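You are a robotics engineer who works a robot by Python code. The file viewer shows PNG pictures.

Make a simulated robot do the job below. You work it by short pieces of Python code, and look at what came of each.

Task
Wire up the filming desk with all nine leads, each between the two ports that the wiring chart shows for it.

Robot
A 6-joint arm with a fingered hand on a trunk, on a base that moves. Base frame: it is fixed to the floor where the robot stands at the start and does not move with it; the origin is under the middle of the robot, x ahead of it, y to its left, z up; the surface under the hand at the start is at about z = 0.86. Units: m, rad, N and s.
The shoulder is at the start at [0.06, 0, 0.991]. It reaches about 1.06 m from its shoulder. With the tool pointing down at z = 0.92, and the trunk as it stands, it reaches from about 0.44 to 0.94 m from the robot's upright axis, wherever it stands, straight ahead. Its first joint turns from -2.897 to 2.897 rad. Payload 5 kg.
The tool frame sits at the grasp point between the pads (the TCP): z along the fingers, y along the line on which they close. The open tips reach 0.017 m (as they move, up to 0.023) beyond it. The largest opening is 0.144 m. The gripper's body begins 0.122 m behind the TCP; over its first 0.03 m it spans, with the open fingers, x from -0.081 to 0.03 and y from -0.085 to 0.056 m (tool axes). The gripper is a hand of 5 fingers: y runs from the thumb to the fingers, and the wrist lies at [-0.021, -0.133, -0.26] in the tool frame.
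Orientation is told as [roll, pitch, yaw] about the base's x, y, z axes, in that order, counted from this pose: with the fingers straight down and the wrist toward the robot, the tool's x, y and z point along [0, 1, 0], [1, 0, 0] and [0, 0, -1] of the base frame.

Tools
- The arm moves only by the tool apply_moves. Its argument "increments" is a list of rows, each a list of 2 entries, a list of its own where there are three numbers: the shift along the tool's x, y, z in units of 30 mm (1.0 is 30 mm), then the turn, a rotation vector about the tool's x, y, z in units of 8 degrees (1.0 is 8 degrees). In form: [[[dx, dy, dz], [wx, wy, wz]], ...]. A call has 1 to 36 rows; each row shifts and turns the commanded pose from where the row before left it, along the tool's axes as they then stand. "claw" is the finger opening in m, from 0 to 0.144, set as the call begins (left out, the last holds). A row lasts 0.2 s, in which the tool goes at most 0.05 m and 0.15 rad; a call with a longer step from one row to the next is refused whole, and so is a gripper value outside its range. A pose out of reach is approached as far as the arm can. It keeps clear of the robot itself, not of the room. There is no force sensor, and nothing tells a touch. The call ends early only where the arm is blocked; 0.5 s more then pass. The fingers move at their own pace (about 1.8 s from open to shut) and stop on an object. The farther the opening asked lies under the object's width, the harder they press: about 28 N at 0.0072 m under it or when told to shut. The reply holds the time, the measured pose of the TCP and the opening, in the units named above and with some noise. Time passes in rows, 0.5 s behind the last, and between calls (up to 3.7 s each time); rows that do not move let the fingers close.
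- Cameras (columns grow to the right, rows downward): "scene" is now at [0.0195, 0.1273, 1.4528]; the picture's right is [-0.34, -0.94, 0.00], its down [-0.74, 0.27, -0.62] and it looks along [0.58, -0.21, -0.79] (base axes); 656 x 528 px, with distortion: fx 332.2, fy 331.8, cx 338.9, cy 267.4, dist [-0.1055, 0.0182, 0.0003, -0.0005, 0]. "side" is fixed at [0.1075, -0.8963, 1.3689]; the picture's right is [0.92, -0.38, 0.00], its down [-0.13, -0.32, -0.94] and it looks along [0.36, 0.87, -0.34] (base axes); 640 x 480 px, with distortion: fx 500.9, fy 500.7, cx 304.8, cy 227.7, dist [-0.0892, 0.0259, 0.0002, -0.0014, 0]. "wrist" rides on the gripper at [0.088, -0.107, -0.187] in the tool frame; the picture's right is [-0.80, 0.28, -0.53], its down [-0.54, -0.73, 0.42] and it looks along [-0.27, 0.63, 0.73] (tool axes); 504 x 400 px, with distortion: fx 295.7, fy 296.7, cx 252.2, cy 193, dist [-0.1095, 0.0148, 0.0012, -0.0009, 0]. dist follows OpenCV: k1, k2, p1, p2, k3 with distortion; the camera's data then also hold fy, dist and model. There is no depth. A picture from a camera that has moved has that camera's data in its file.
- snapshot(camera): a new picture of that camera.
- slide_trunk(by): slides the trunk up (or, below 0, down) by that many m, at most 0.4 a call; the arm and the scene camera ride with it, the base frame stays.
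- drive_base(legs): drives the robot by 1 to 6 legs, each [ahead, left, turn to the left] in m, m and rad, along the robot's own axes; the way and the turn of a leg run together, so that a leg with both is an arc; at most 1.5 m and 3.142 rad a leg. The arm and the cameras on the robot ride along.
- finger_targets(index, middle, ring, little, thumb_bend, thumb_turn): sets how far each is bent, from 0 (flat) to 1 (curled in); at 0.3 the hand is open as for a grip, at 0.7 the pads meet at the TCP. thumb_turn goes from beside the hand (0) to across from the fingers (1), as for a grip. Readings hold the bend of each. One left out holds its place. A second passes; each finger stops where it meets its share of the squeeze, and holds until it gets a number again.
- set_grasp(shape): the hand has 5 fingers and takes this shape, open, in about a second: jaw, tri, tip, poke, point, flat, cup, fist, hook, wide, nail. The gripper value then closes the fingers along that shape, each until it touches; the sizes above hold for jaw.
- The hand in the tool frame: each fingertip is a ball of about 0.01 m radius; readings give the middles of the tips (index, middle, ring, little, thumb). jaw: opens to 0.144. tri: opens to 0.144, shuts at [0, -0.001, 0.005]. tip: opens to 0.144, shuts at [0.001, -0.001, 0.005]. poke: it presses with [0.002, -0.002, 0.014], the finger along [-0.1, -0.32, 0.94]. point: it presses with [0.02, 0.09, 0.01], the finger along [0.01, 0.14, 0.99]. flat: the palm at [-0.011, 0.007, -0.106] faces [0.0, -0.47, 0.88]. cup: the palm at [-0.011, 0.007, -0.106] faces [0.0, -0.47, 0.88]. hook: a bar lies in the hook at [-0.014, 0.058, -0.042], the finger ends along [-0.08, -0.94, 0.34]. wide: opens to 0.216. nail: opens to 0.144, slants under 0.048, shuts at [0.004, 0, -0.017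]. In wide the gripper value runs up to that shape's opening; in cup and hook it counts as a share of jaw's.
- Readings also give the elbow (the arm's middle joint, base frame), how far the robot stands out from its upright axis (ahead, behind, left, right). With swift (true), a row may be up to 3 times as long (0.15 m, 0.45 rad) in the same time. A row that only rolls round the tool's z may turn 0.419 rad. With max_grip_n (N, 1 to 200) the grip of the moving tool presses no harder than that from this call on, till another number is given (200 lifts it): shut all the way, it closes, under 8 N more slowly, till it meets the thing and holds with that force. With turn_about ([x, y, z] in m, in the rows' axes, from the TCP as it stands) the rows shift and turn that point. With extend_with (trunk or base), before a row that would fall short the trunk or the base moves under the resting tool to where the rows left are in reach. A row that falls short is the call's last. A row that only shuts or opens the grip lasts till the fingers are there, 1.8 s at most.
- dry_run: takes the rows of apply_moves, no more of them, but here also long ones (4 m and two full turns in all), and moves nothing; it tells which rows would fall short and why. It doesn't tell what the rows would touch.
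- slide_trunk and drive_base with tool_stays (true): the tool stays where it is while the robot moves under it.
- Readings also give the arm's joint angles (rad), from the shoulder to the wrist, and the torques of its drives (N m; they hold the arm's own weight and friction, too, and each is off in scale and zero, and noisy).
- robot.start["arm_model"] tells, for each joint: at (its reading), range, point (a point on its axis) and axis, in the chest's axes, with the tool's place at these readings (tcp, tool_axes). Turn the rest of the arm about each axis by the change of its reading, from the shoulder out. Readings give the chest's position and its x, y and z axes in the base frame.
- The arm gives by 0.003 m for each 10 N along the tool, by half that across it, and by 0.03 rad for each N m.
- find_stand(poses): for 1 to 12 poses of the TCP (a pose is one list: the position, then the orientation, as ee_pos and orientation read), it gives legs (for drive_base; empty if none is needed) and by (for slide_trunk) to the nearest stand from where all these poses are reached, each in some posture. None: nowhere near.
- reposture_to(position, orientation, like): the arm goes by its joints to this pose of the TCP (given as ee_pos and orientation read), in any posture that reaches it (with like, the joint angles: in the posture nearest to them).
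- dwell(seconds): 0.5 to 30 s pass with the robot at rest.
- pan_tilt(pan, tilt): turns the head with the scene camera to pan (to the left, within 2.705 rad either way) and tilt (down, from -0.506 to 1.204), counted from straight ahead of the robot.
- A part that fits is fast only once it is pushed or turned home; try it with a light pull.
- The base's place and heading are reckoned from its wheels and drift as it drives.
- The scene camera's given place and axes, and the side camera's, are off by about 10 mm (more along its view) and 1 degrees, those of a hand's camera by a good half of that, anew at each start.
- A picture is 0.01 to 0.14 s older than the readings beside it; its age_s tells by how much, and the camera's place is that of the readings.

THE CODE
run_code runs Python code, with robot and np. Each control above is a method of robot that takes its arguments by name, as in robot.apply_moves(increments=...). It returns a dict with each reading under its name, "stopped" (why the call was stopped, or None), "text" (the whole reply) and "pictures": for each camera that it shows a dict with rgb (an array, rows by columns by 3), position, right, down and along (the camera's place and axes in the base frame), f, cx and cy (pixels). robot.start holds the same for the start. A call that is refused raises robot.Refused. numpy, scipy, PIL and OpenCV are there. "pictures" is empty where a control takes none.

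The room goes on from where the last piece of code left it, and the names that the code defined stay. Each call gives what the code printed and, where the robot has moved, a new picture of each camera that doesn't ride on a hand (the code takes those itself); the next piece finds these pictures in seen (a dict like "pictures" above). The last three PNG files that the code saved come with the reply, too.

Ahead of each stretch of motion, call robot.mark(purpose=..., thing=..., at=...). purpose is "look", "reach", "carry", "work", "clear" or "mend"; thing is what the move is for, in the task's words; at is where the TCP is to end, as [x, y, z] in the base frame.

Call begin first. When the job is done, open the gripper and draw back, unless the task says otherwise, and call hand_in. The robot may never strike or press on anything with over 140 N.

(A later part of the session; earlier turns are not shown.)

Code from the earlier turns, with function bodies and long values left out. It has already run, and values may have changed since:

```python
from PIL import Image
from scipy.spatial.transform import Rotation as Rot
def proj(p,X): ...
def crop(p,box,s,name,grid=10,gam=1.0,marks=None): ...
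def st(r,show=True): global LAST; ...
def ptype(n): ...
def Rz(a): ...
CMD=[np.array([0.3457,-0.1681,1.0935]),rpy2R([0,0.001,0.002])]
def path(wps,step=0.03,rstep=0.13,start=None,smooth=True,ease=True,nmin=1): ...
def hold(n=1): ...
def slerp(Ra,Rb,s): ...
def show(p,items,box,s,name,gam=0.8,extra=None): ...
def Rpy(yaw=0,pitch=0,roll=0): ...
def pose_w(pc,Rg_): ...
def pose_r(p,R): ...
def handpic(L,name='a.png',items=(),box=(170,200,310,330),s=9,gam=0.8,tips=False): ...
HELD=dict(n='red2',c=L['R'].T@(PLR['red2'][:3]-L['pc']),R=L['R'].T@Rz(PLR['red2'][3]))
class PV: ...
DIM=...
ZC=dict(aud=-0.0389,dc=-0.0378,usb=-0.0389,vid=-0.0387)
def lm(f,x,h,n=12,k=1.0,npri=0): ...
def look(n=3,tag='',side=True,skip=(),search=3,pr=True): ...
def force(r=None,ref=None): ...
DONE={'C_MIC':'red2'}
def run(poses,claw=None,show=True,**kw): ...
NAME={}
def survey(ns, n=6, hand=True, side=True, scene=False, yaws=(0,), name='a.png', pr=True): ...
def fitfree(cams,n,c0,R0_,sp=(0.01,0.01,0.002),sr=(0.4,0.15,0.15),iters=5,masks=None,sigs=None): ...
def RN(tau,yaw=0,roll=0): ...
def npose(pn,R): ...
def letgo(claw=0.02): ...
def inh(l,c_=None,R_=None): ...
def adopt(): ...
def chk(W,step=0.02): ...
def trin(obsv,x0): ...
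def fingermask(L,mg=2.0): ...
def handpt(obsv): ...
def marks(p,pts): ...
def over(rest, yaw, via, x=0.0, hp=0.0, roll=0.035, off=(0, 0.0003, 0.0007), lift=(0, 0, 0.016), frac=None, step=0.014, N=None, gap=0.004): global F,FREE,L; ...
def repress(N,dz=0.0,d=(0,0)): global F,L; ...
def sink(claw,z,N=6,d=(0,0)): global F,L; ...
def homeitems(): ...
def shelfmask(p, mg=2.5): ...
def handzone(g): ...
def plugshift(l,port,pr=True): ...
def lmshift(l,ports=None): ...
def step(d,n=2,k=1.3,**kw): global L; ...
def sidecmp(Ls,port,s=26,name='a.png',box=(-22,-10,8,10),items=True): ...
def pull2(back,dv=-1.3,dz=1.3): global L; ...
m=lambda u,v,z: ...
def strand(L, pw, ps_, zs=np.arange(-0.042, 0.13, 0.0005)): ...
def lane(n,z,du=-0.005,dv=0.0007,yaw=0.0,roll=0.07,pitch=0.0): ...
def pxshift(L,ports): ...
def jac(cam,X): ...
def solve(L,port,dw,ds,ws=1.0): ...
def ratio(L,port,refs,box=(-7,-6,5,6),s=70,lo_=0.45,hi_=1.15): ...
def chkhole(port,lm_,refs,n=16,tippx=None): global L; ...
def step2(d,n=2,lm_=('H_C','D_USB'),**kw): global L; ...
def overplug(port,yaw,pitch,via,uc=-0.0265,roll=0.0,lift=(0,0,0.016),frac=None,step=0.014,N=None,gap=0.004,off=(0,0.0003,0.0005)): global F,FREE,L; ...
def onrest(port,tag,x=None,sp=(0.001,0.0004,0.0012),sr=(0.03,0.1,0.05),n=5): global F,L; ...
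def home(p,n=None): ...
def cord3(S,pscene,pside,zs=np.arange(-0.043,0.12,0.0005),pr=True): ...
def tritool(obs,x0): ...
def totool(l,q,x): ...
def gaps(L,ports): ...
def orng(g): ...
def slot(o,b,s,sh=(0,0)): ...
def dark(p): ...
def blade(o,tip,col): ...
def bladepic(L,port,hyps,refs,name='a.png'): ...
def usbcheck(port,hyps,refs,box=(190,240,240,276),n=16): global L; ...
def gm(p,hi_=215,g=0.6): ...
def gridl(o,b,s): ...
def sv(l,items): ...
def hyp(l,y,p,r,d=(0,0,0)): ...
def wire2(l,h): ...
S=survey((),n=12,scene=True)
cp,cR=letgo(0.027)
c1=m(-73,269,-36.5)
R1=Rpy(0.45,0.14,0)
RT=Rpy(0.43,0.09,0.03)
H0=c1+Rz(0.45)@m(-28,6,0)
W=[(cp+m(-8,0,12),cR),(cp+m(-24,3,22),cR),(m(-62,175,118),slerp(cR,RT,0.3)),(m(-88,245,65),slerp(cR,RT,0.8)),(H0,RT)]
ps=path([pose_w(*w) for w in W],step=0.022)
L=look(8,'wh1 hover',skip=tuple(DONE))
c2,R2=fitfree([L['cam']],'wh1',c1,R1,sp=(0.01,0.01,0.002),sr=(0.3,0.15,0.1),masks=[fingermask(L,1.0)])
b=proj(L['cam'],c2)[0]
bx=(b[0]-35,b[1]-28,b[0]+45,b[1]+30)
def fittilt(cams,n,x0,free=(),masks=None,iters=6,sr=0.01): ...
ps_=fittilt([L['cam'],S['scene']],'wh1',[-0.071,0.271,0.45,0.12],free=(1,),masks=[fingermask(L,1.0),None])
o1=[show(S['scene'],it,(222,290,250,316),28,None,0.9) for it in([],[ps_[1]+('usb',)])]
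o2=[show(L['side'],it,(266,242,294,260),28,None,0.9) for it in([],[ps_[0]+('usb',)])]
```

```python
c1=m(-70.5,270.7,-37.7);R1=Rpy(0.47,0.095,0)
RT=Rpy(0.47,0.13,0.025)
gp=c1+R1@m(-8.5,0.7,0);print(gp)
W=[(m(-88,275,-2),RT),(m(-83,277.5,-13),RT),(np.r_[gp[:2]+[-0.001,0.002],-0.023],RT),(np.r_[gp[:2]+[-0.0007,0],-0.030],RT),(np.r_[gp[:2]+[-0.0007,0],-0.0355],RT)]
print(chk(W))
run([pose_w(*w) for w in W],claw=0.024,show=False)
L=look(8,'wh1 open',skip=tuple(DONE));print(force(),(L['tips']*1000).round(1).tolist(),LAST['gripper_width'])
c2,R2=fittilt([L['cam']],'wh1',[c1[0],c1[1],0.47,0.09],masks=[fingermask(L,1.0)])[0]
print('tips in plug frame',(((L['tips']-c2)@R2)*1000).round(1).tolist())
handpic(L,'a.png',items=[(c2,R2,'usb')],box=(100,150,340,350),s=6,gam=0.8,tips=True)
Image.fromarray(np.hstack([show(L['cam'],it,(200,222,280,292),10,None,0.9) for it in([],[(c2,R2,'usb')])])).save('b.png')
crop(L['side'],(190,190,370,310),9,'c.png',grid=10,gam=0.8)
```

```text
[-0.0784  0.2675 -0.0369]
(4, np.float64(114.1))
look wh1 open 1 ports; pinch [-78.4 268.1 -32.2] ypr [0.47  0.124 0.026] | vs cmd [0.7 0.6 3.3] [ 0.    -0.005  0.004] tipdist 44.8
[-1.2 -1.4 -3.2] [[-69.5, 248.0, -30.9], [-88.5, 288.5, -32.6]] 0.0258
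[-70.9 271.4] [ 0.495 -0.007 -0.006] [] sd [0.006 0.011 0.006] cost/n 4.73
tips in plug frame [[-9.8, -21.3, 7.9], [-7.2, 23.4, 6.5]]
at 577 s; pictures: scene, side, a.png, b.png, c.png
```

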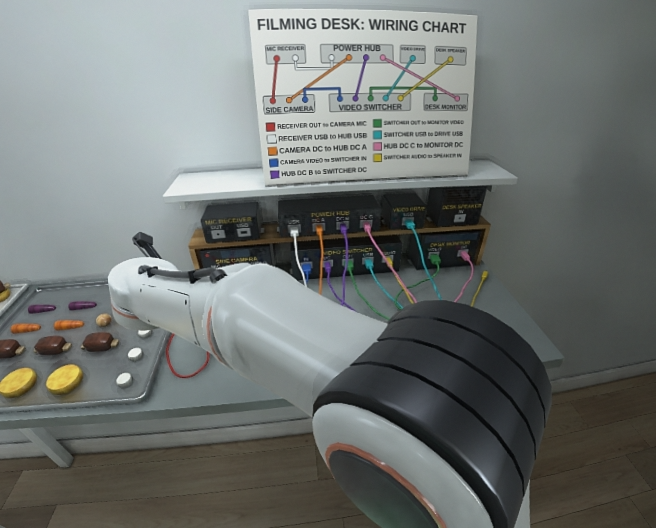

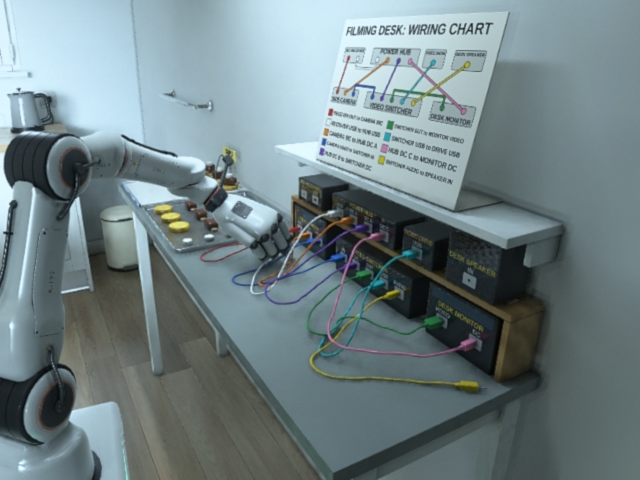

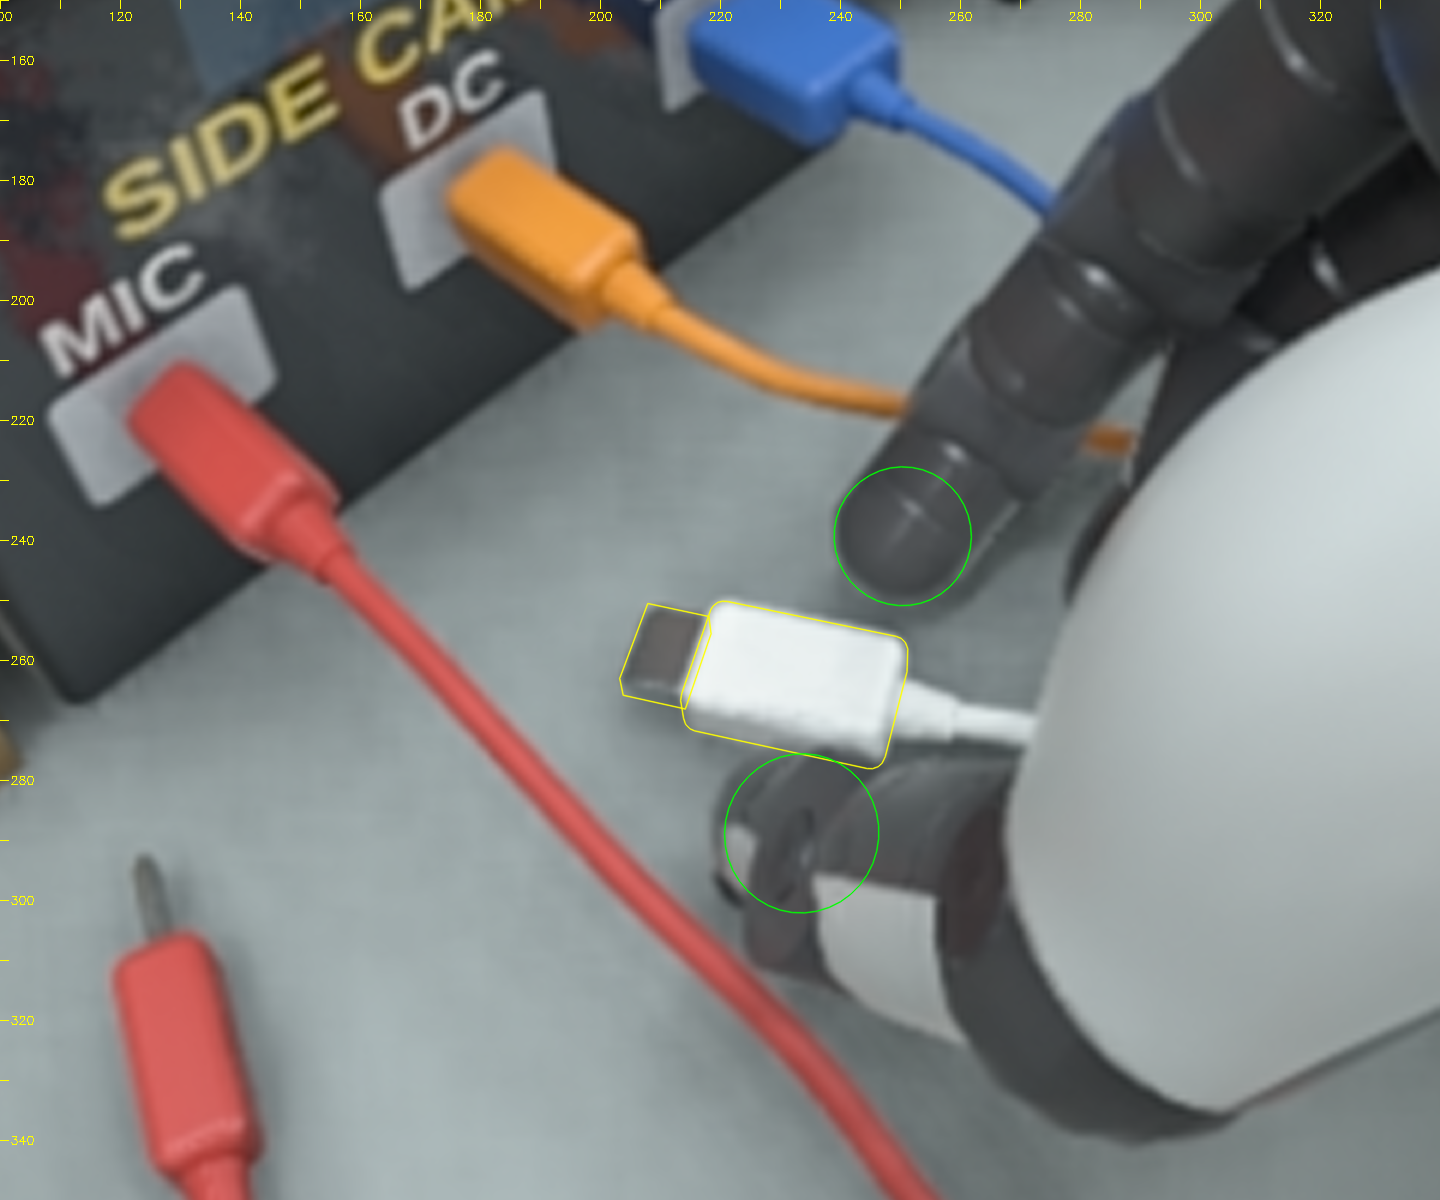

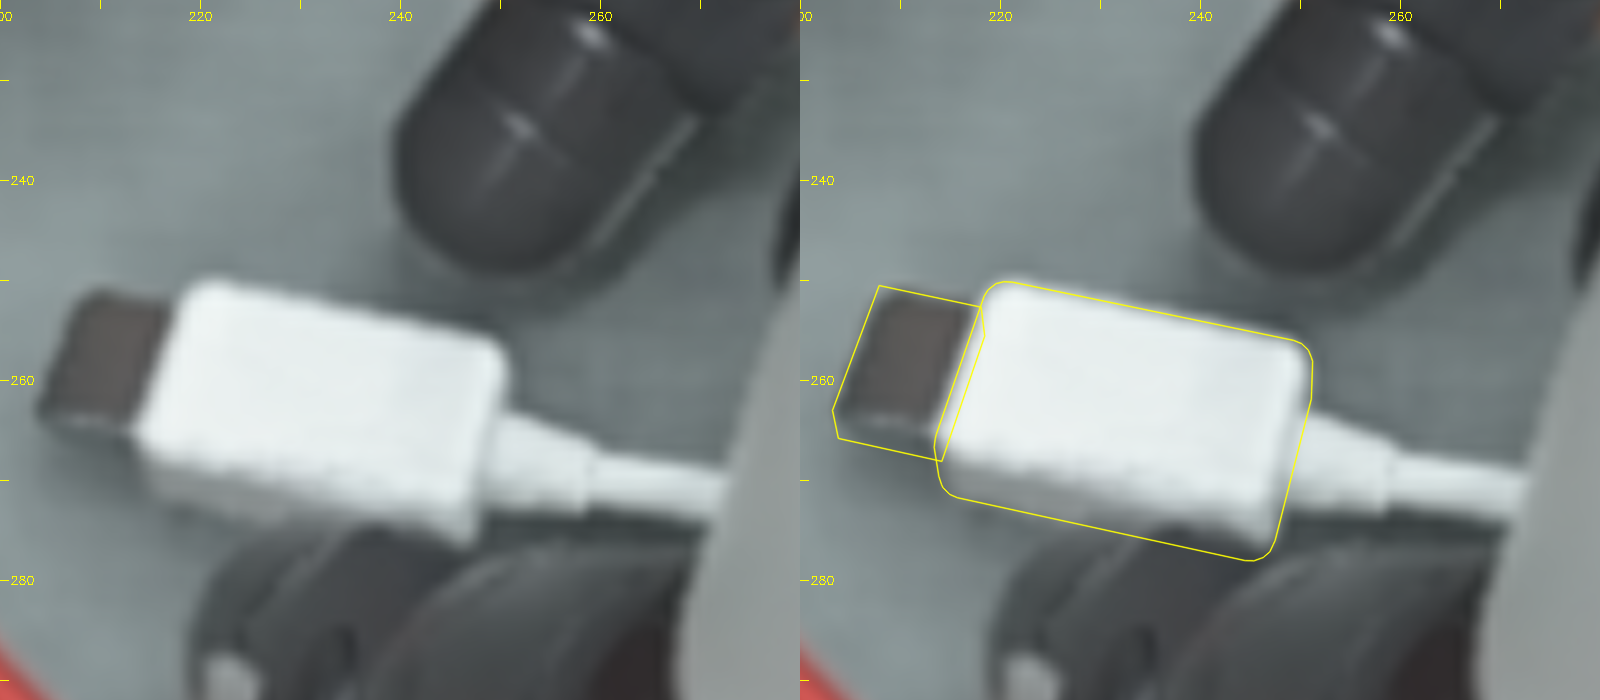

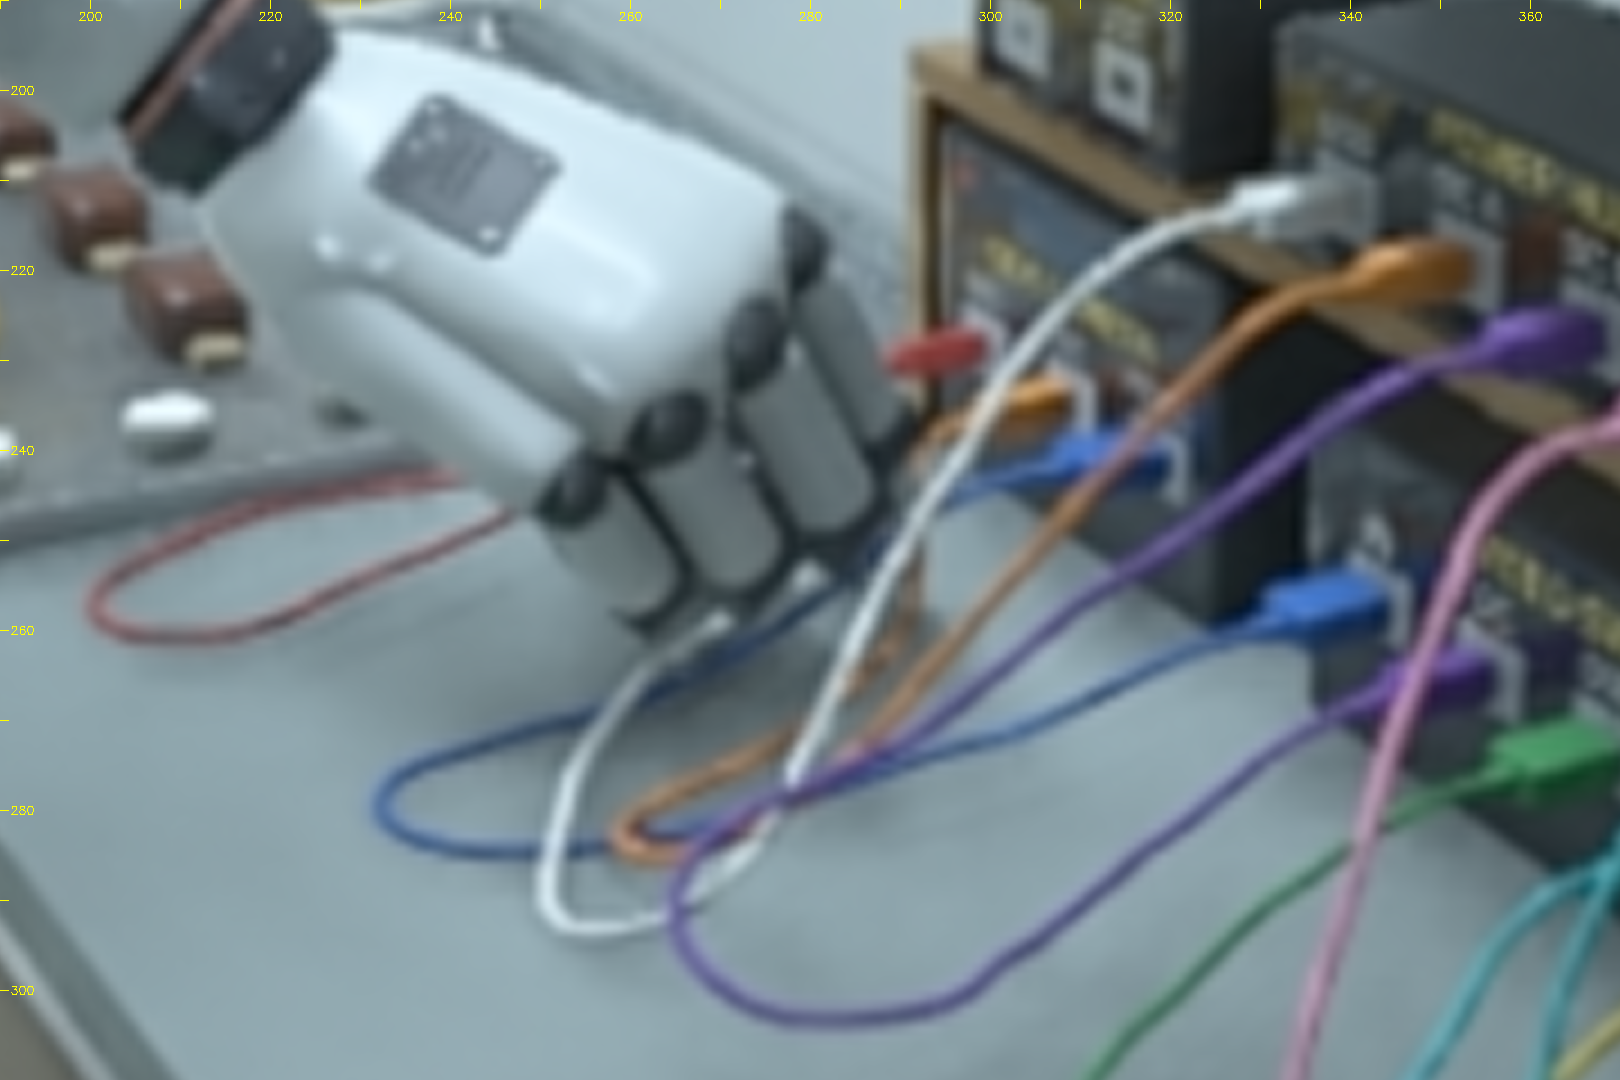

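```python
def reach_ok(pc,R):
    p,Rw=pose_w(pc,R);p0,R0w=CMD
    d=R0w.T@(p-p0)/0.03;w=Rot.from_matrix(R0w.T@Rw).as_rotvec()/np.radians(8)
    r=robot.dry_run(increments=[[d.tolist(),w.tolist()]]);return r['text'][:300]
print(LAST['joint angles'])
for y,pc in[(0.6,m(-112,277,-33)),(0.9,m(-135,312,-33)),(1.3,m(-200,312,-33))]:
    print(y,reach_ok(pc,Rpy(y,0.1,0.05)));print('  nail',reach_ok(*npose(pc,RN(0.26,y-0.1))))
print([ (j['range']) for j in robot.start['arm_model']['joints']] if 'joints' in robot.start['arm_model'] else robot.start['arm_model'])
Rs=cord3(S,[(212,290),(211,305),(208,318),(206,330),(206,343),(208,355),(204,365),(195,373),(183,377)],[(290,230),(280,232),(268,238),(256,243),(240,251),(225,258),(213,261),(204,260),(200,256)])
Bs=cord3(S,[(258,296),(257,308),(256,320),(255,335),(256,348),(260,356),(270,359),(282,354),(290,343),(294,328)],[(300,243),(290,247),(278,253),(266,260),(255,267),(243,272),(234,276),(232,280),(236,284),(250,285),(268,282),(290,275)])
print(gaps(L,('C_MIC','C_DC','C_VID')))
```

```text
[-0.871, 0.26, 0.0, 1.688, -1.333, 1.328, 2.142]
0.6 every row is in reach
fingertips at the last pose, as now bent (base frame): [[0.482, 0.176, 0.876], [0.425, 0.166, 0.926], [0.401, 0.154, 0.924], [0.385, 0.145, 0.922], [0.454, 0.211, 0.876]]
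  nail every row is in reach
fingertips at the last pose, as now bent (base frame): [[0.484, 0.176, 0.853], [0.444, 0.181, 0.918], [0.42, 0.17, 0.925], [0.405, 0.162, 0.93], [0.458, 0.213, 0.854]]
0.9 every row is in reach
fingertips at the last pose, as now bent (base frame): [[0.46, 0.213, 0.876], [0.408, 0.187, 0.926], [0.389, 0.169, 0.924], [0.377, 0.155, 0.922], [0.423, 0.238, 0.876]]
  nail every row is in reach
fingertips at the last pose, as now bent (base frame): [[0.462, 0.214, 0.853], [0.422, 0.207, 0.918], [0.403, 0.19, 0.925], [0.39, 0.177, 0.93], [0.426, 0.241, 0.854]]
1.3 every row is in reach
fingertips at the last pose, as now bent (base frame): [[0.399, 0.214, 0.876], [0.361, 0.17, 0.926], [0.351, 0.146, 0.924], [0.345, 0.128, 0.922], [0.355, 0.223, 0.876]]
  nail every row is in reach
fingertips at the last pose, as now bent (base frame): [[0.4, 0.216, 0.853], [0.367, 0.194, 0.918], [0.355, 0.17, 0.925], [0.349, 0.154, 0.93], [0.357, 0.227, 0.854]]
{'at': [0.05009, -0.45082, 0.0, 1.72631, -0.3838, 1.44723, -0.46705], 'range': [[-2.86234, 2.86234], [-1.46608, 2.05949], [0.0, 0.0], [0.03491, 2.56563], [-2.86234, 2.86234], [-2.86234, 2.86234], [-3.00197, 3.00197]], 'point': [[0.0599, -0.0003, -0.1714], [0.0599, -0.0004, 0.0002], [0.0137, 0.0019, 0.0958], [-0.0589, 0.0054, 0.3357], [0.0552, -0.0003, 0.4114], [0.3217, -0.0137, 0.4926], [0.3639, -0.0137, 0.4367]], 'axis': [[0.0001, 0.0004, -1.0], [0.0501, 0.9987, 0.0004], [0.0, 0.0, 0.0], [0.0501, 0.9987, 0.0004], [0.9555, -0.048, 0.2912], [0.6124, 0.7733, -0.1642], [0.602, 0.0005, -0.7985]], 'slides': [False, False, False, False, False, False, False], 'tcp': [0.4551, 0.0077, 0.2324], 'tool_axes': [[0.0, 1.0, 0.0006], [1.0, 0.0, 0.0002], [0.0002, 0.0006, -1.0]]}
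[[-63, 312, -3], [-103, 309, -12], [-133, 313, -21], [-159, 314, -30], [-189, 311, -36], [-219, 302, -38], [-239, 307, -42], [-257, 321, -41], [-262, 342, -43]]
[[-96, 209, -4], [-123, 211, -14], [-147, 214, -25], [-178, 216, -38], [-209, 213, -42], [-229, 204, -43], [-239, 185, -43], [-229, 163, -43], [-204, 147, -42], [-209, 135, 3]]
in port C_MIC gap mm 0.21 ypr [-0.001  0.011 -0.191] off [ 1.2 -0.4] cost 63.5
in port C_DC gap mm 0.76 ypr [ 0.04   0.007 -0.127] off [ 0.5 -0.1] cost 60.0
in port C_VID gap mm -0.01 ypr [ 0.022  0.042 -0.003] off [ 0.2 -0.2] cost 45.1
{'C_MIC': np.float64(0.00020829776149254808), 'C_DC': np.float64(0.0007593362843851661), 'C_VID': np.float64(-1.3636307173674376e-05)}
at 577 s; pictures: scene, side
```

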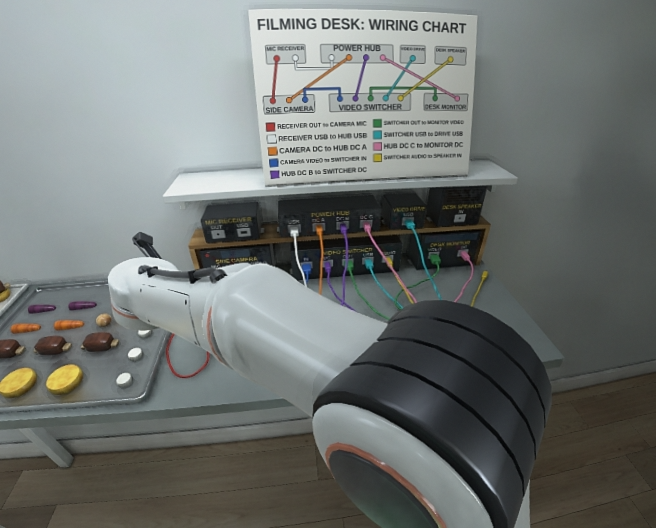

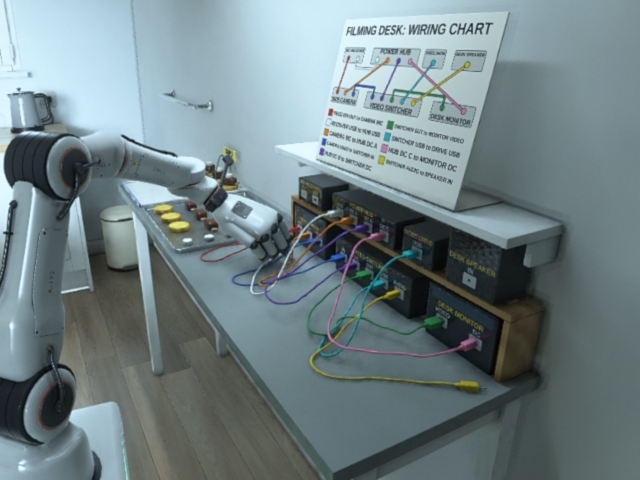

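```python
cp,cR=pose_r(*CMD)
RT=Rpy(0.49,0.14,0.085)
gp=cp+Rz(0.49)@m(1.5,0,0)+m(0,0,-1.5)
run([pose_w(gp,RT)],show=False)
L=look(4,'wh1 open',skip=tuple(DONE));print(force(),(L['tips']*1000).round(1).tolist(),LAST['gripper_width'])
run(hold(1),claw=0.0,max_grip_n=4,show=False)
L=look(8,'wh1 shut',skip=tuple(DONE));print(force(),(L['tips']*1000).round(1).tolist(),LAST['gripper_width'])
c2,R2=fittilt([L['cam']],'wh1',[c2[0],c2[1],0.49,0.02],masks=[fingermask(L,1.0)],sr=0.04)[0]
print('tips in plug frame',(((L['tips']-c2)@R2)*1000).round(1).tolist())
Image.fromarray(np.hstack([show(L['cam'],it,(200,222,280,292),10,None,0.9) for it in([],[(c2,R2,'usb')])])).save('b.png')
crop(L['side'],(190,190,370,310),9,'c.png',grid=10,gam=0.8)
```

```text
look wh1 open 2 ports; pinch [-76.4 266.8 -33.3] ypr [0.496 0.137 0.083] | vs cmd [ 1.3 -1.4  3.7] [ 0.006 -0.004 -0.   ] tipdist 44.7
[-1.1 -0.3 -5.1] [[-66.4, 246.2, -34.2], [-85.4, 286.6, -32.5]] 0.0216
look wh1 shut 2 ports; pinch [-76.4 266.9 -33.1] ypr [0.495 0.135 0.084] | vs cmd [ 1.4 -1.3  3.9] [ 0.006 -0.005  0.001] tipdist 33.2
[-3.3  0.7 -4.9] [[-67.6, 252.3, -35.1], [-82.5, 281.8, -32.2]] 0.0061
[-69.7 271.2] [ 0.511 -0.006  0.013] [] sd [0.008 0.016 0.012] cost/n 5.7
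tips in plug frame [[-7.4, -17.4, 4.0], [-6.0, 15.6, 6.5]]
at 578 s; pictures: scene, side, b.png, c.png
```

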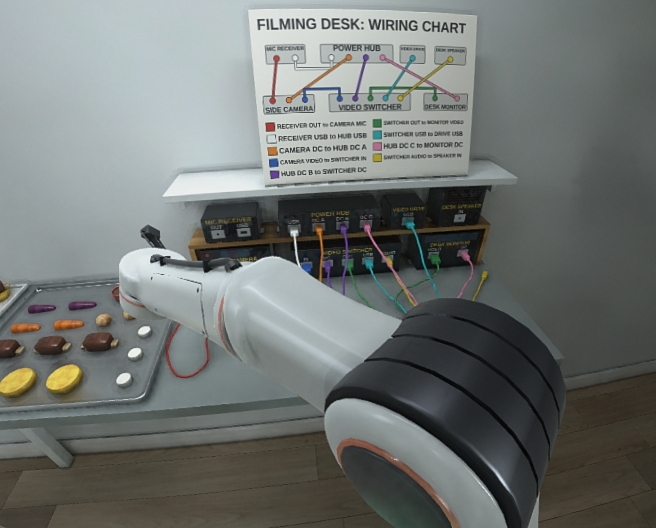

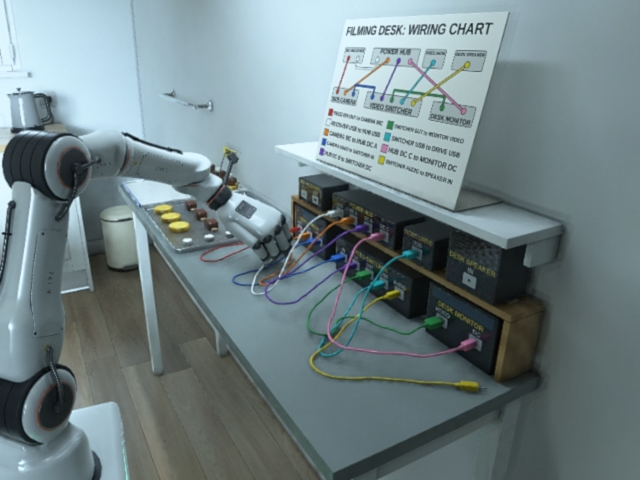

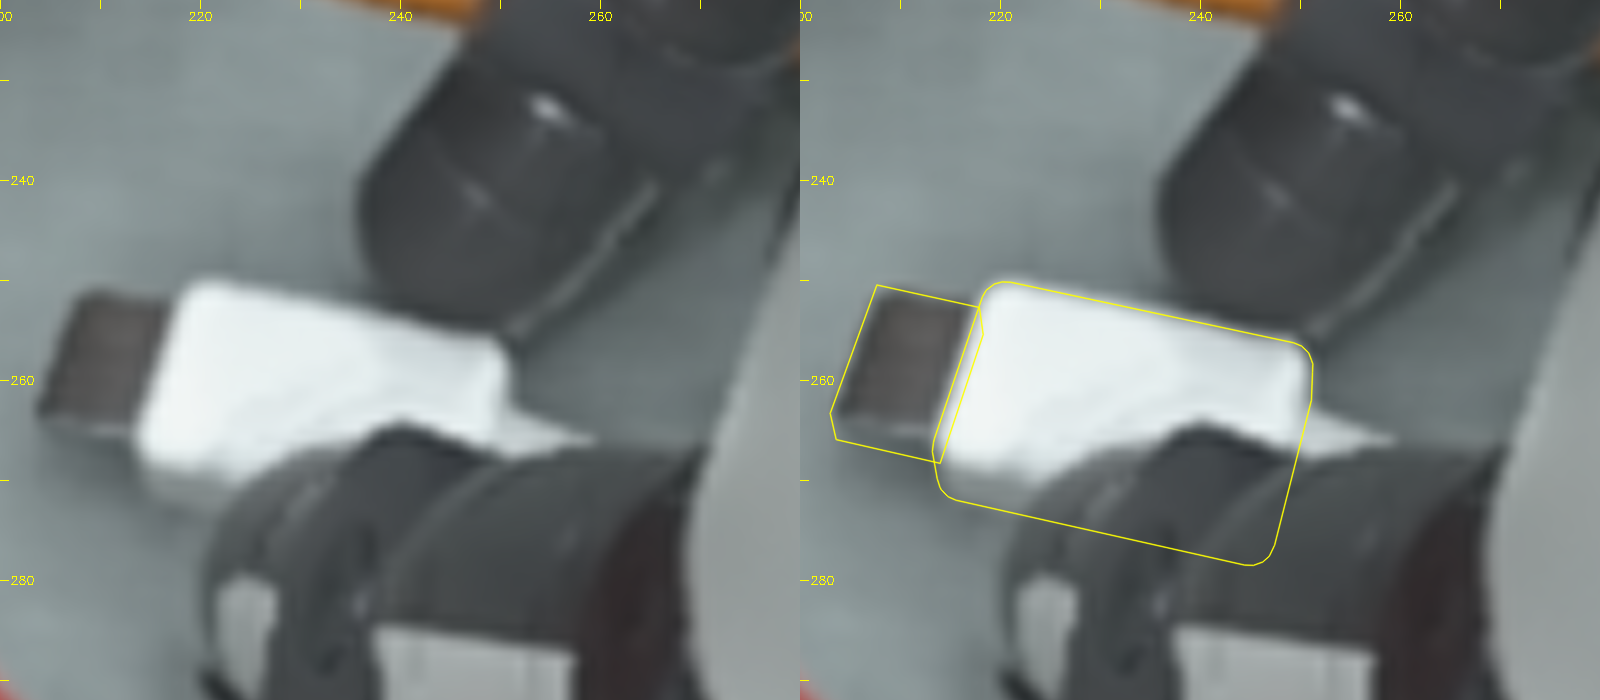

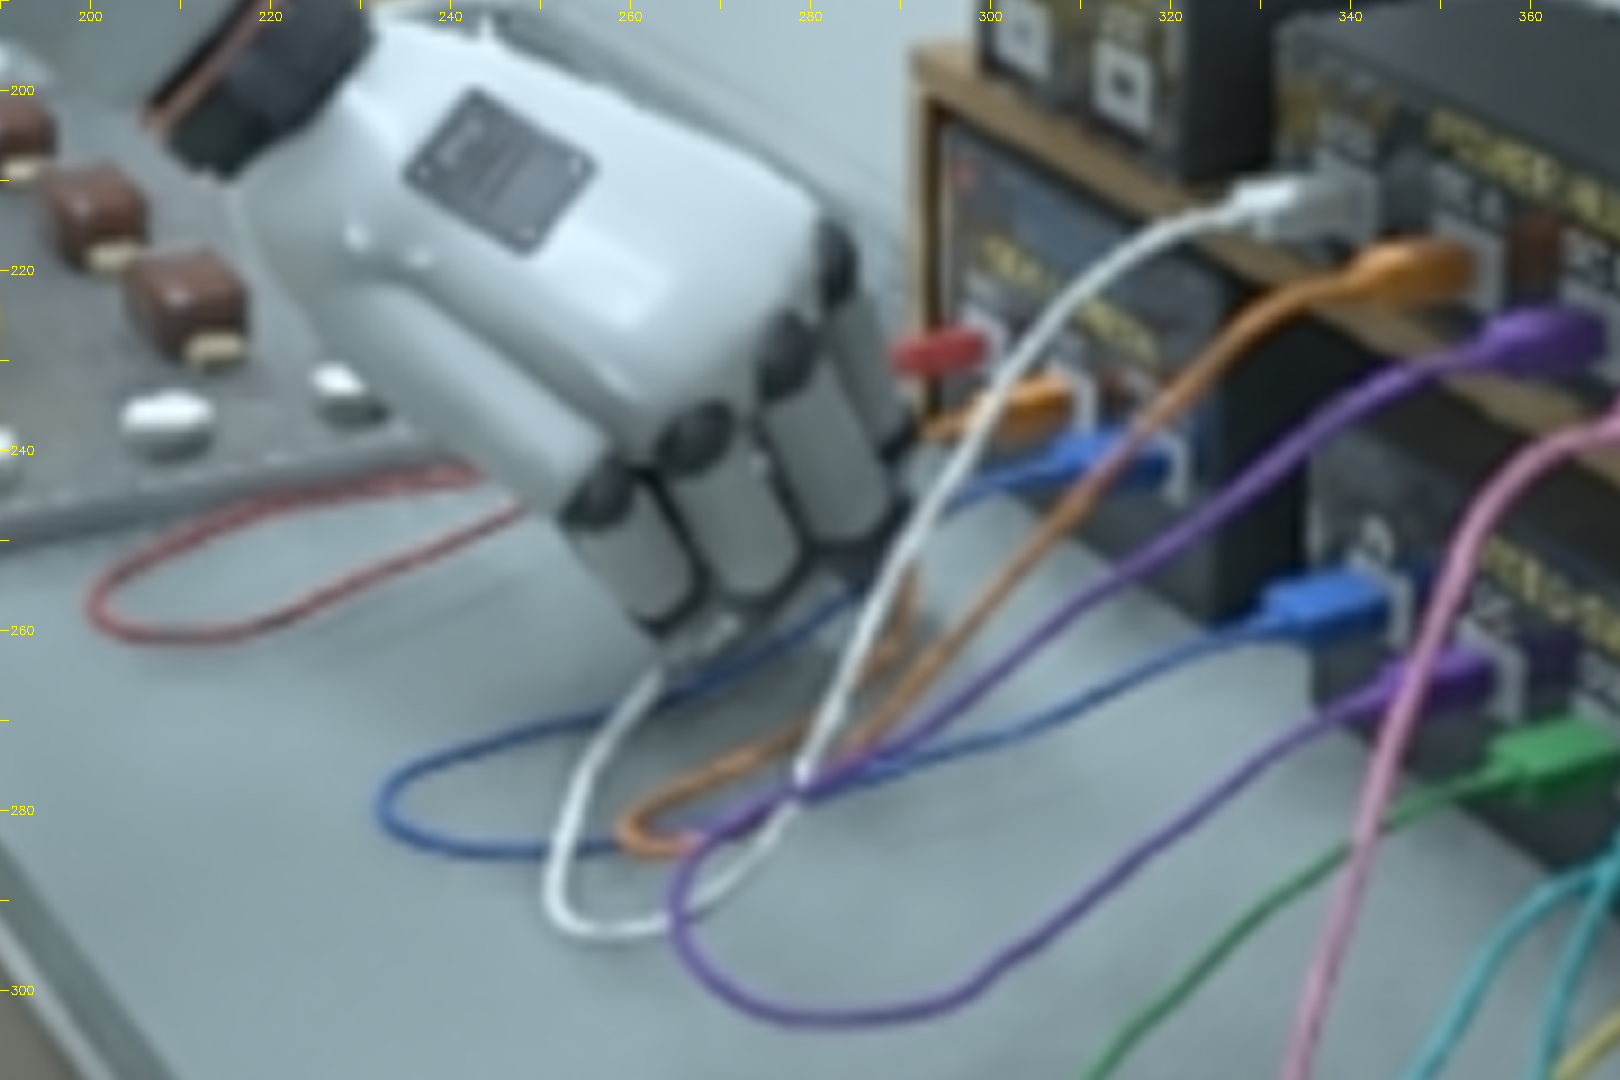

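```python
F=dict(c=c2,R=R2,d=np.array(DIM['usb']));HELD.clear();HELD['n']='wh1';adopt()
cp,cR=pose_r(*CMD)
RD=Rpy(0.62,0.14,0.085);pd=m(-118,273,-34.3)
robot.mark(purpose='carry',thing=NAME['wh1']+' (draw it back clear of the strands)',at=pose_w(pd,RD)[0].tolist())
ps=[pose_w(cp+m(-0.5,0.3,2.0),cR)]
ps+=path([pose_w(m(-95,273,-34.5),slerp(cR,RD,0.5)),pose_w(pd,RD)],step=0.009,start=ps[-1]);print(len(ps))
run(ps,show=False)
L=look(8,'wh1 drawn',skip=tuple(DONE));print(force(),(L['tips']*1000).round(1).tolist(),LAST['gripper_width'])
x=inh(L)
c2,R2=fitfree([L['cam']],'wh1',x[0],x[1],sp=(0.003,0.003,0.001),sr=(0.2,0.1,0.05),masks=[fingermask(L,1.0)])
print('tips in plug frame',(((L['tips']-c2)@R2)*1000).round(1).tolist())
handpic(L,'a.png',items=[(c2,R2,'usb')],box=(80,130,340,370),s=5.5,gam=0.8,tips=True)
Image.fromarray(np.hstack([show(L['cam'],it,(200,222,280,292),10,None,0.9) for it in([],[(c2,R2,'usb')])])).save('b.png')
crop(L['side'],(190,190,370,310),9,'c.png',grid=10,gam=0.8)
```

```text
in hand [ 8.6  0.2 -4.6] [ 0.027 -0.14  -0.073]
7
look wh1 drawn 1 ports; pinch [-116.3  273.1  -33.1] ypr [0.624 0.14  0.082] | vs cmd [1.7 0.1 1.2] [ 0.005 -0.002 -0.003] tipdist 33.2
[-2.2 -0.4 -2.1] [[-105.9, 259.5, -32.8], [-124.3, 287.1, -32.2]] 0.0069
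wh1 c [-110.3  278.2  -38.7] ypr [ 0.647 -0.058  0.023] sd [0.3  0.16 0.59 0.01 0.02 0.01] cost/n 9.9
tips in plug frame [[-7.5, -17.5, 6.7], [-5.5, 15.6, 6.4]]
at 580 s; pictures: scene, side, a.png, b.png, c.png
```

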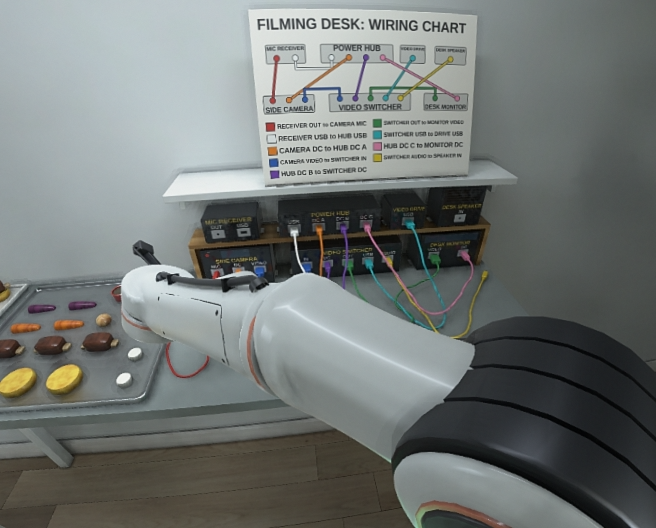

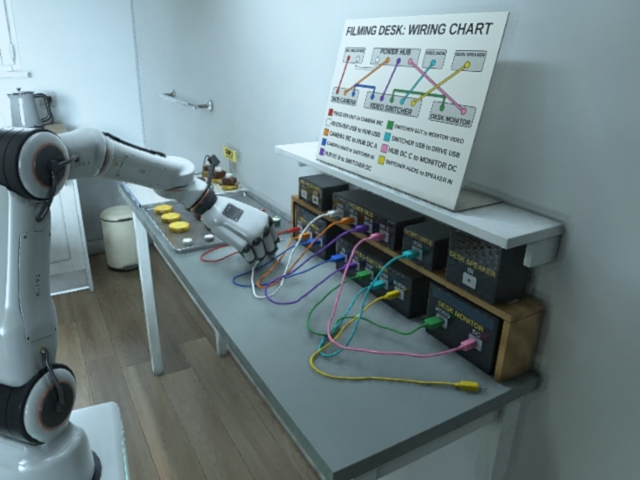

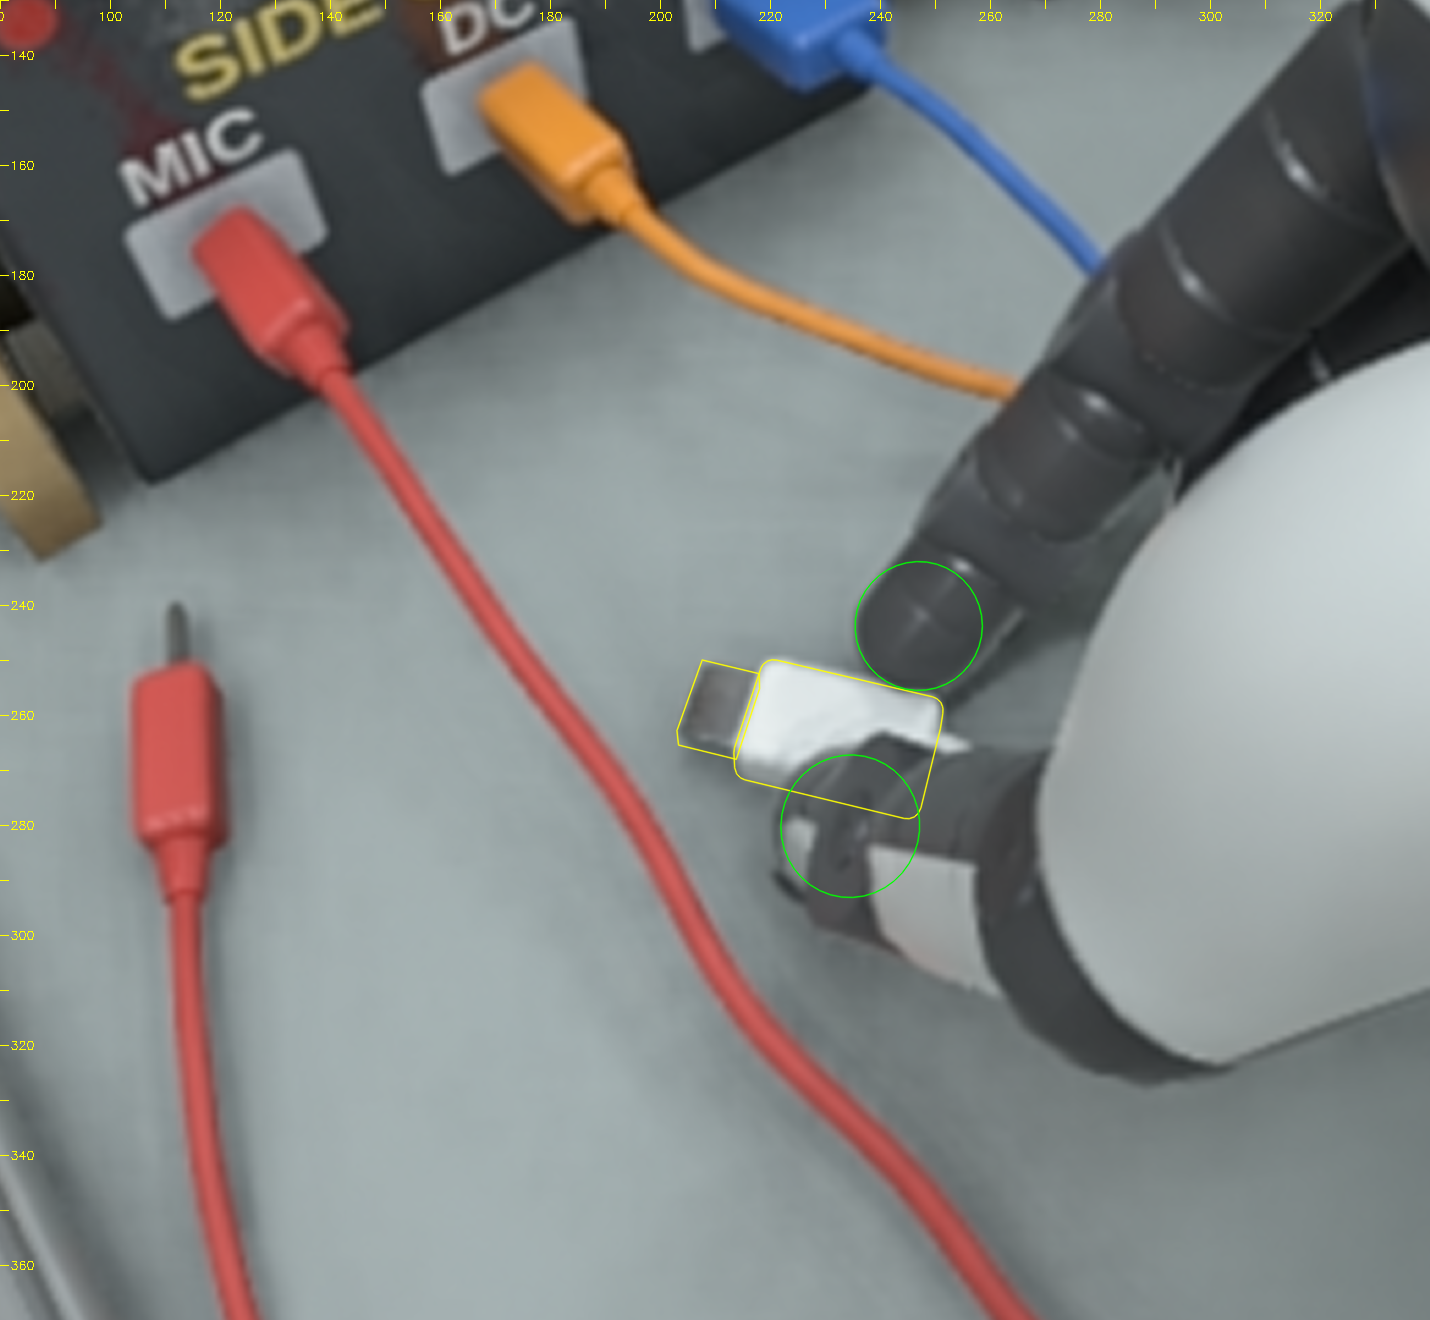

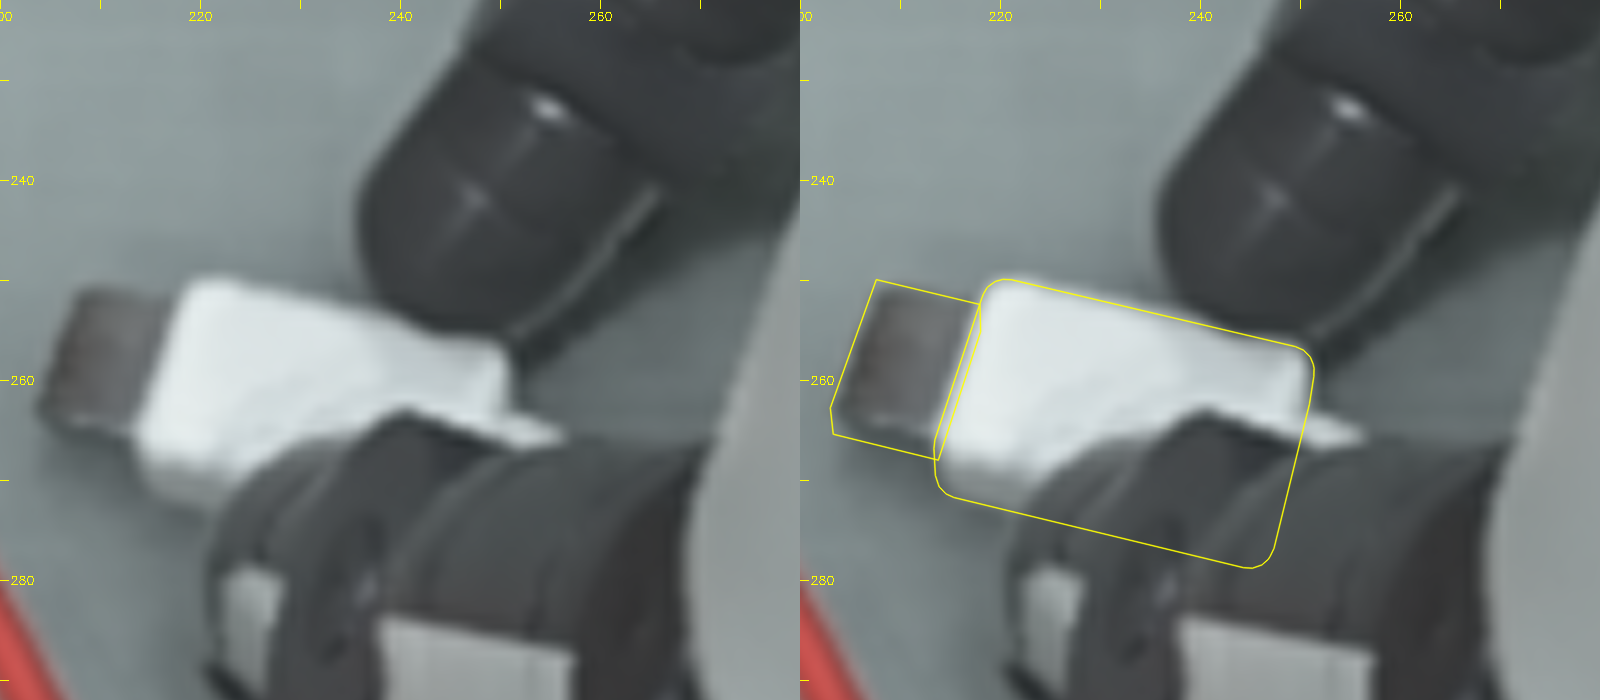

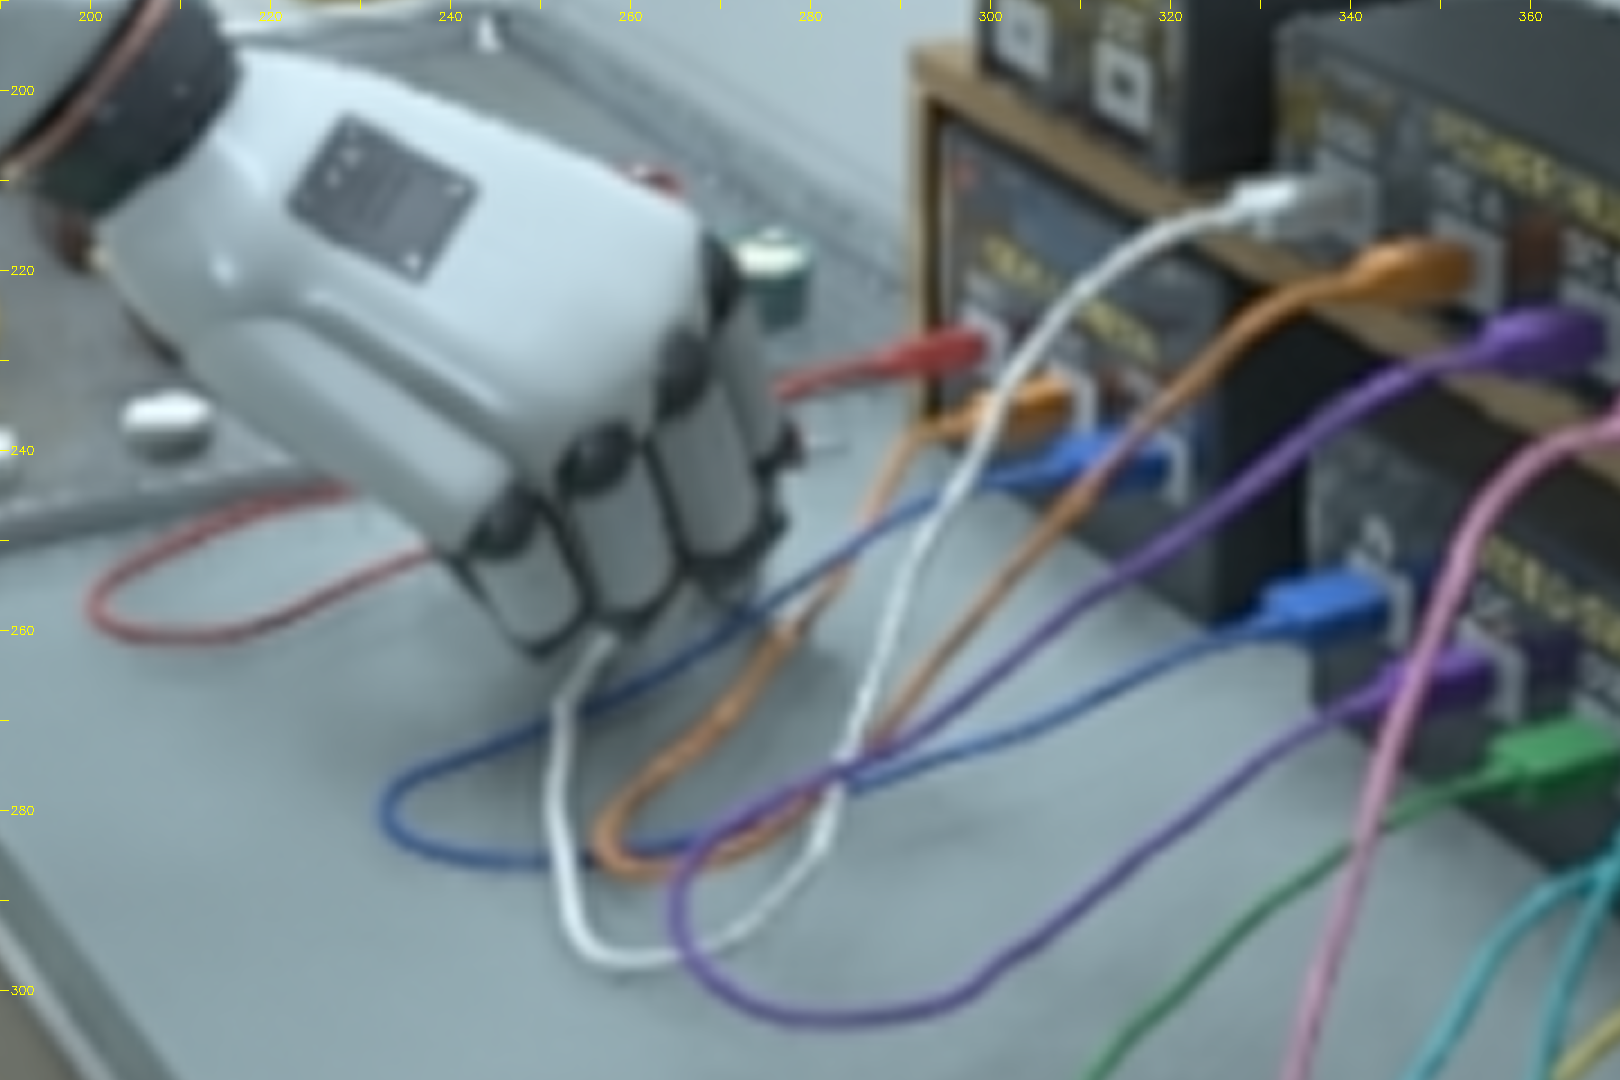

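```python
cp,cR=pose_r(*CMD)
robot.mark(purpose='carry',thing=NAME['wh1']+' (to a cord as a rest for a deeper grip)',at=pose_w(m(-160,310,-33),Rpy(0.75,0.1,0.085))[0].tolist())
run([pose_w(cp+m(*d),cR) for d in[(0,0,2.5),(-1,0.5,6),(-2,1,11)]],show=False)
L=look(8,'wh1 lifted',skip=tuple(DONE));print(force(),(L['tips']*1000).round(1).tolist(),LAST['gripper_width'])
x=inh(L)
handpic(L,'a.png',items=[x],box=(80,130,340,370),s=5.5,gam=0.8,tips=True)
Image.fromarray(np.hstack([show(L['cam'],it,(200,222,280,292),10,None,0.9) for it in([],[x])])).save('b.png')
```

```text
look wh1 lifted 2 ports; pinch [-119.   274.   -21.7] ypr [0.626 0.14  0.082] | vs cmd [ 1.  -0.   1.6] [ 0.007 -0.002 -0.002] tipdist 32.8
[-0.1  0.1 -1.9] [[-108.6, 260.3, -21.5], [-127.6, 287.0, -22.4]] 0.0069
at 581 s; pictures: scene, side, a.png, b.png
```

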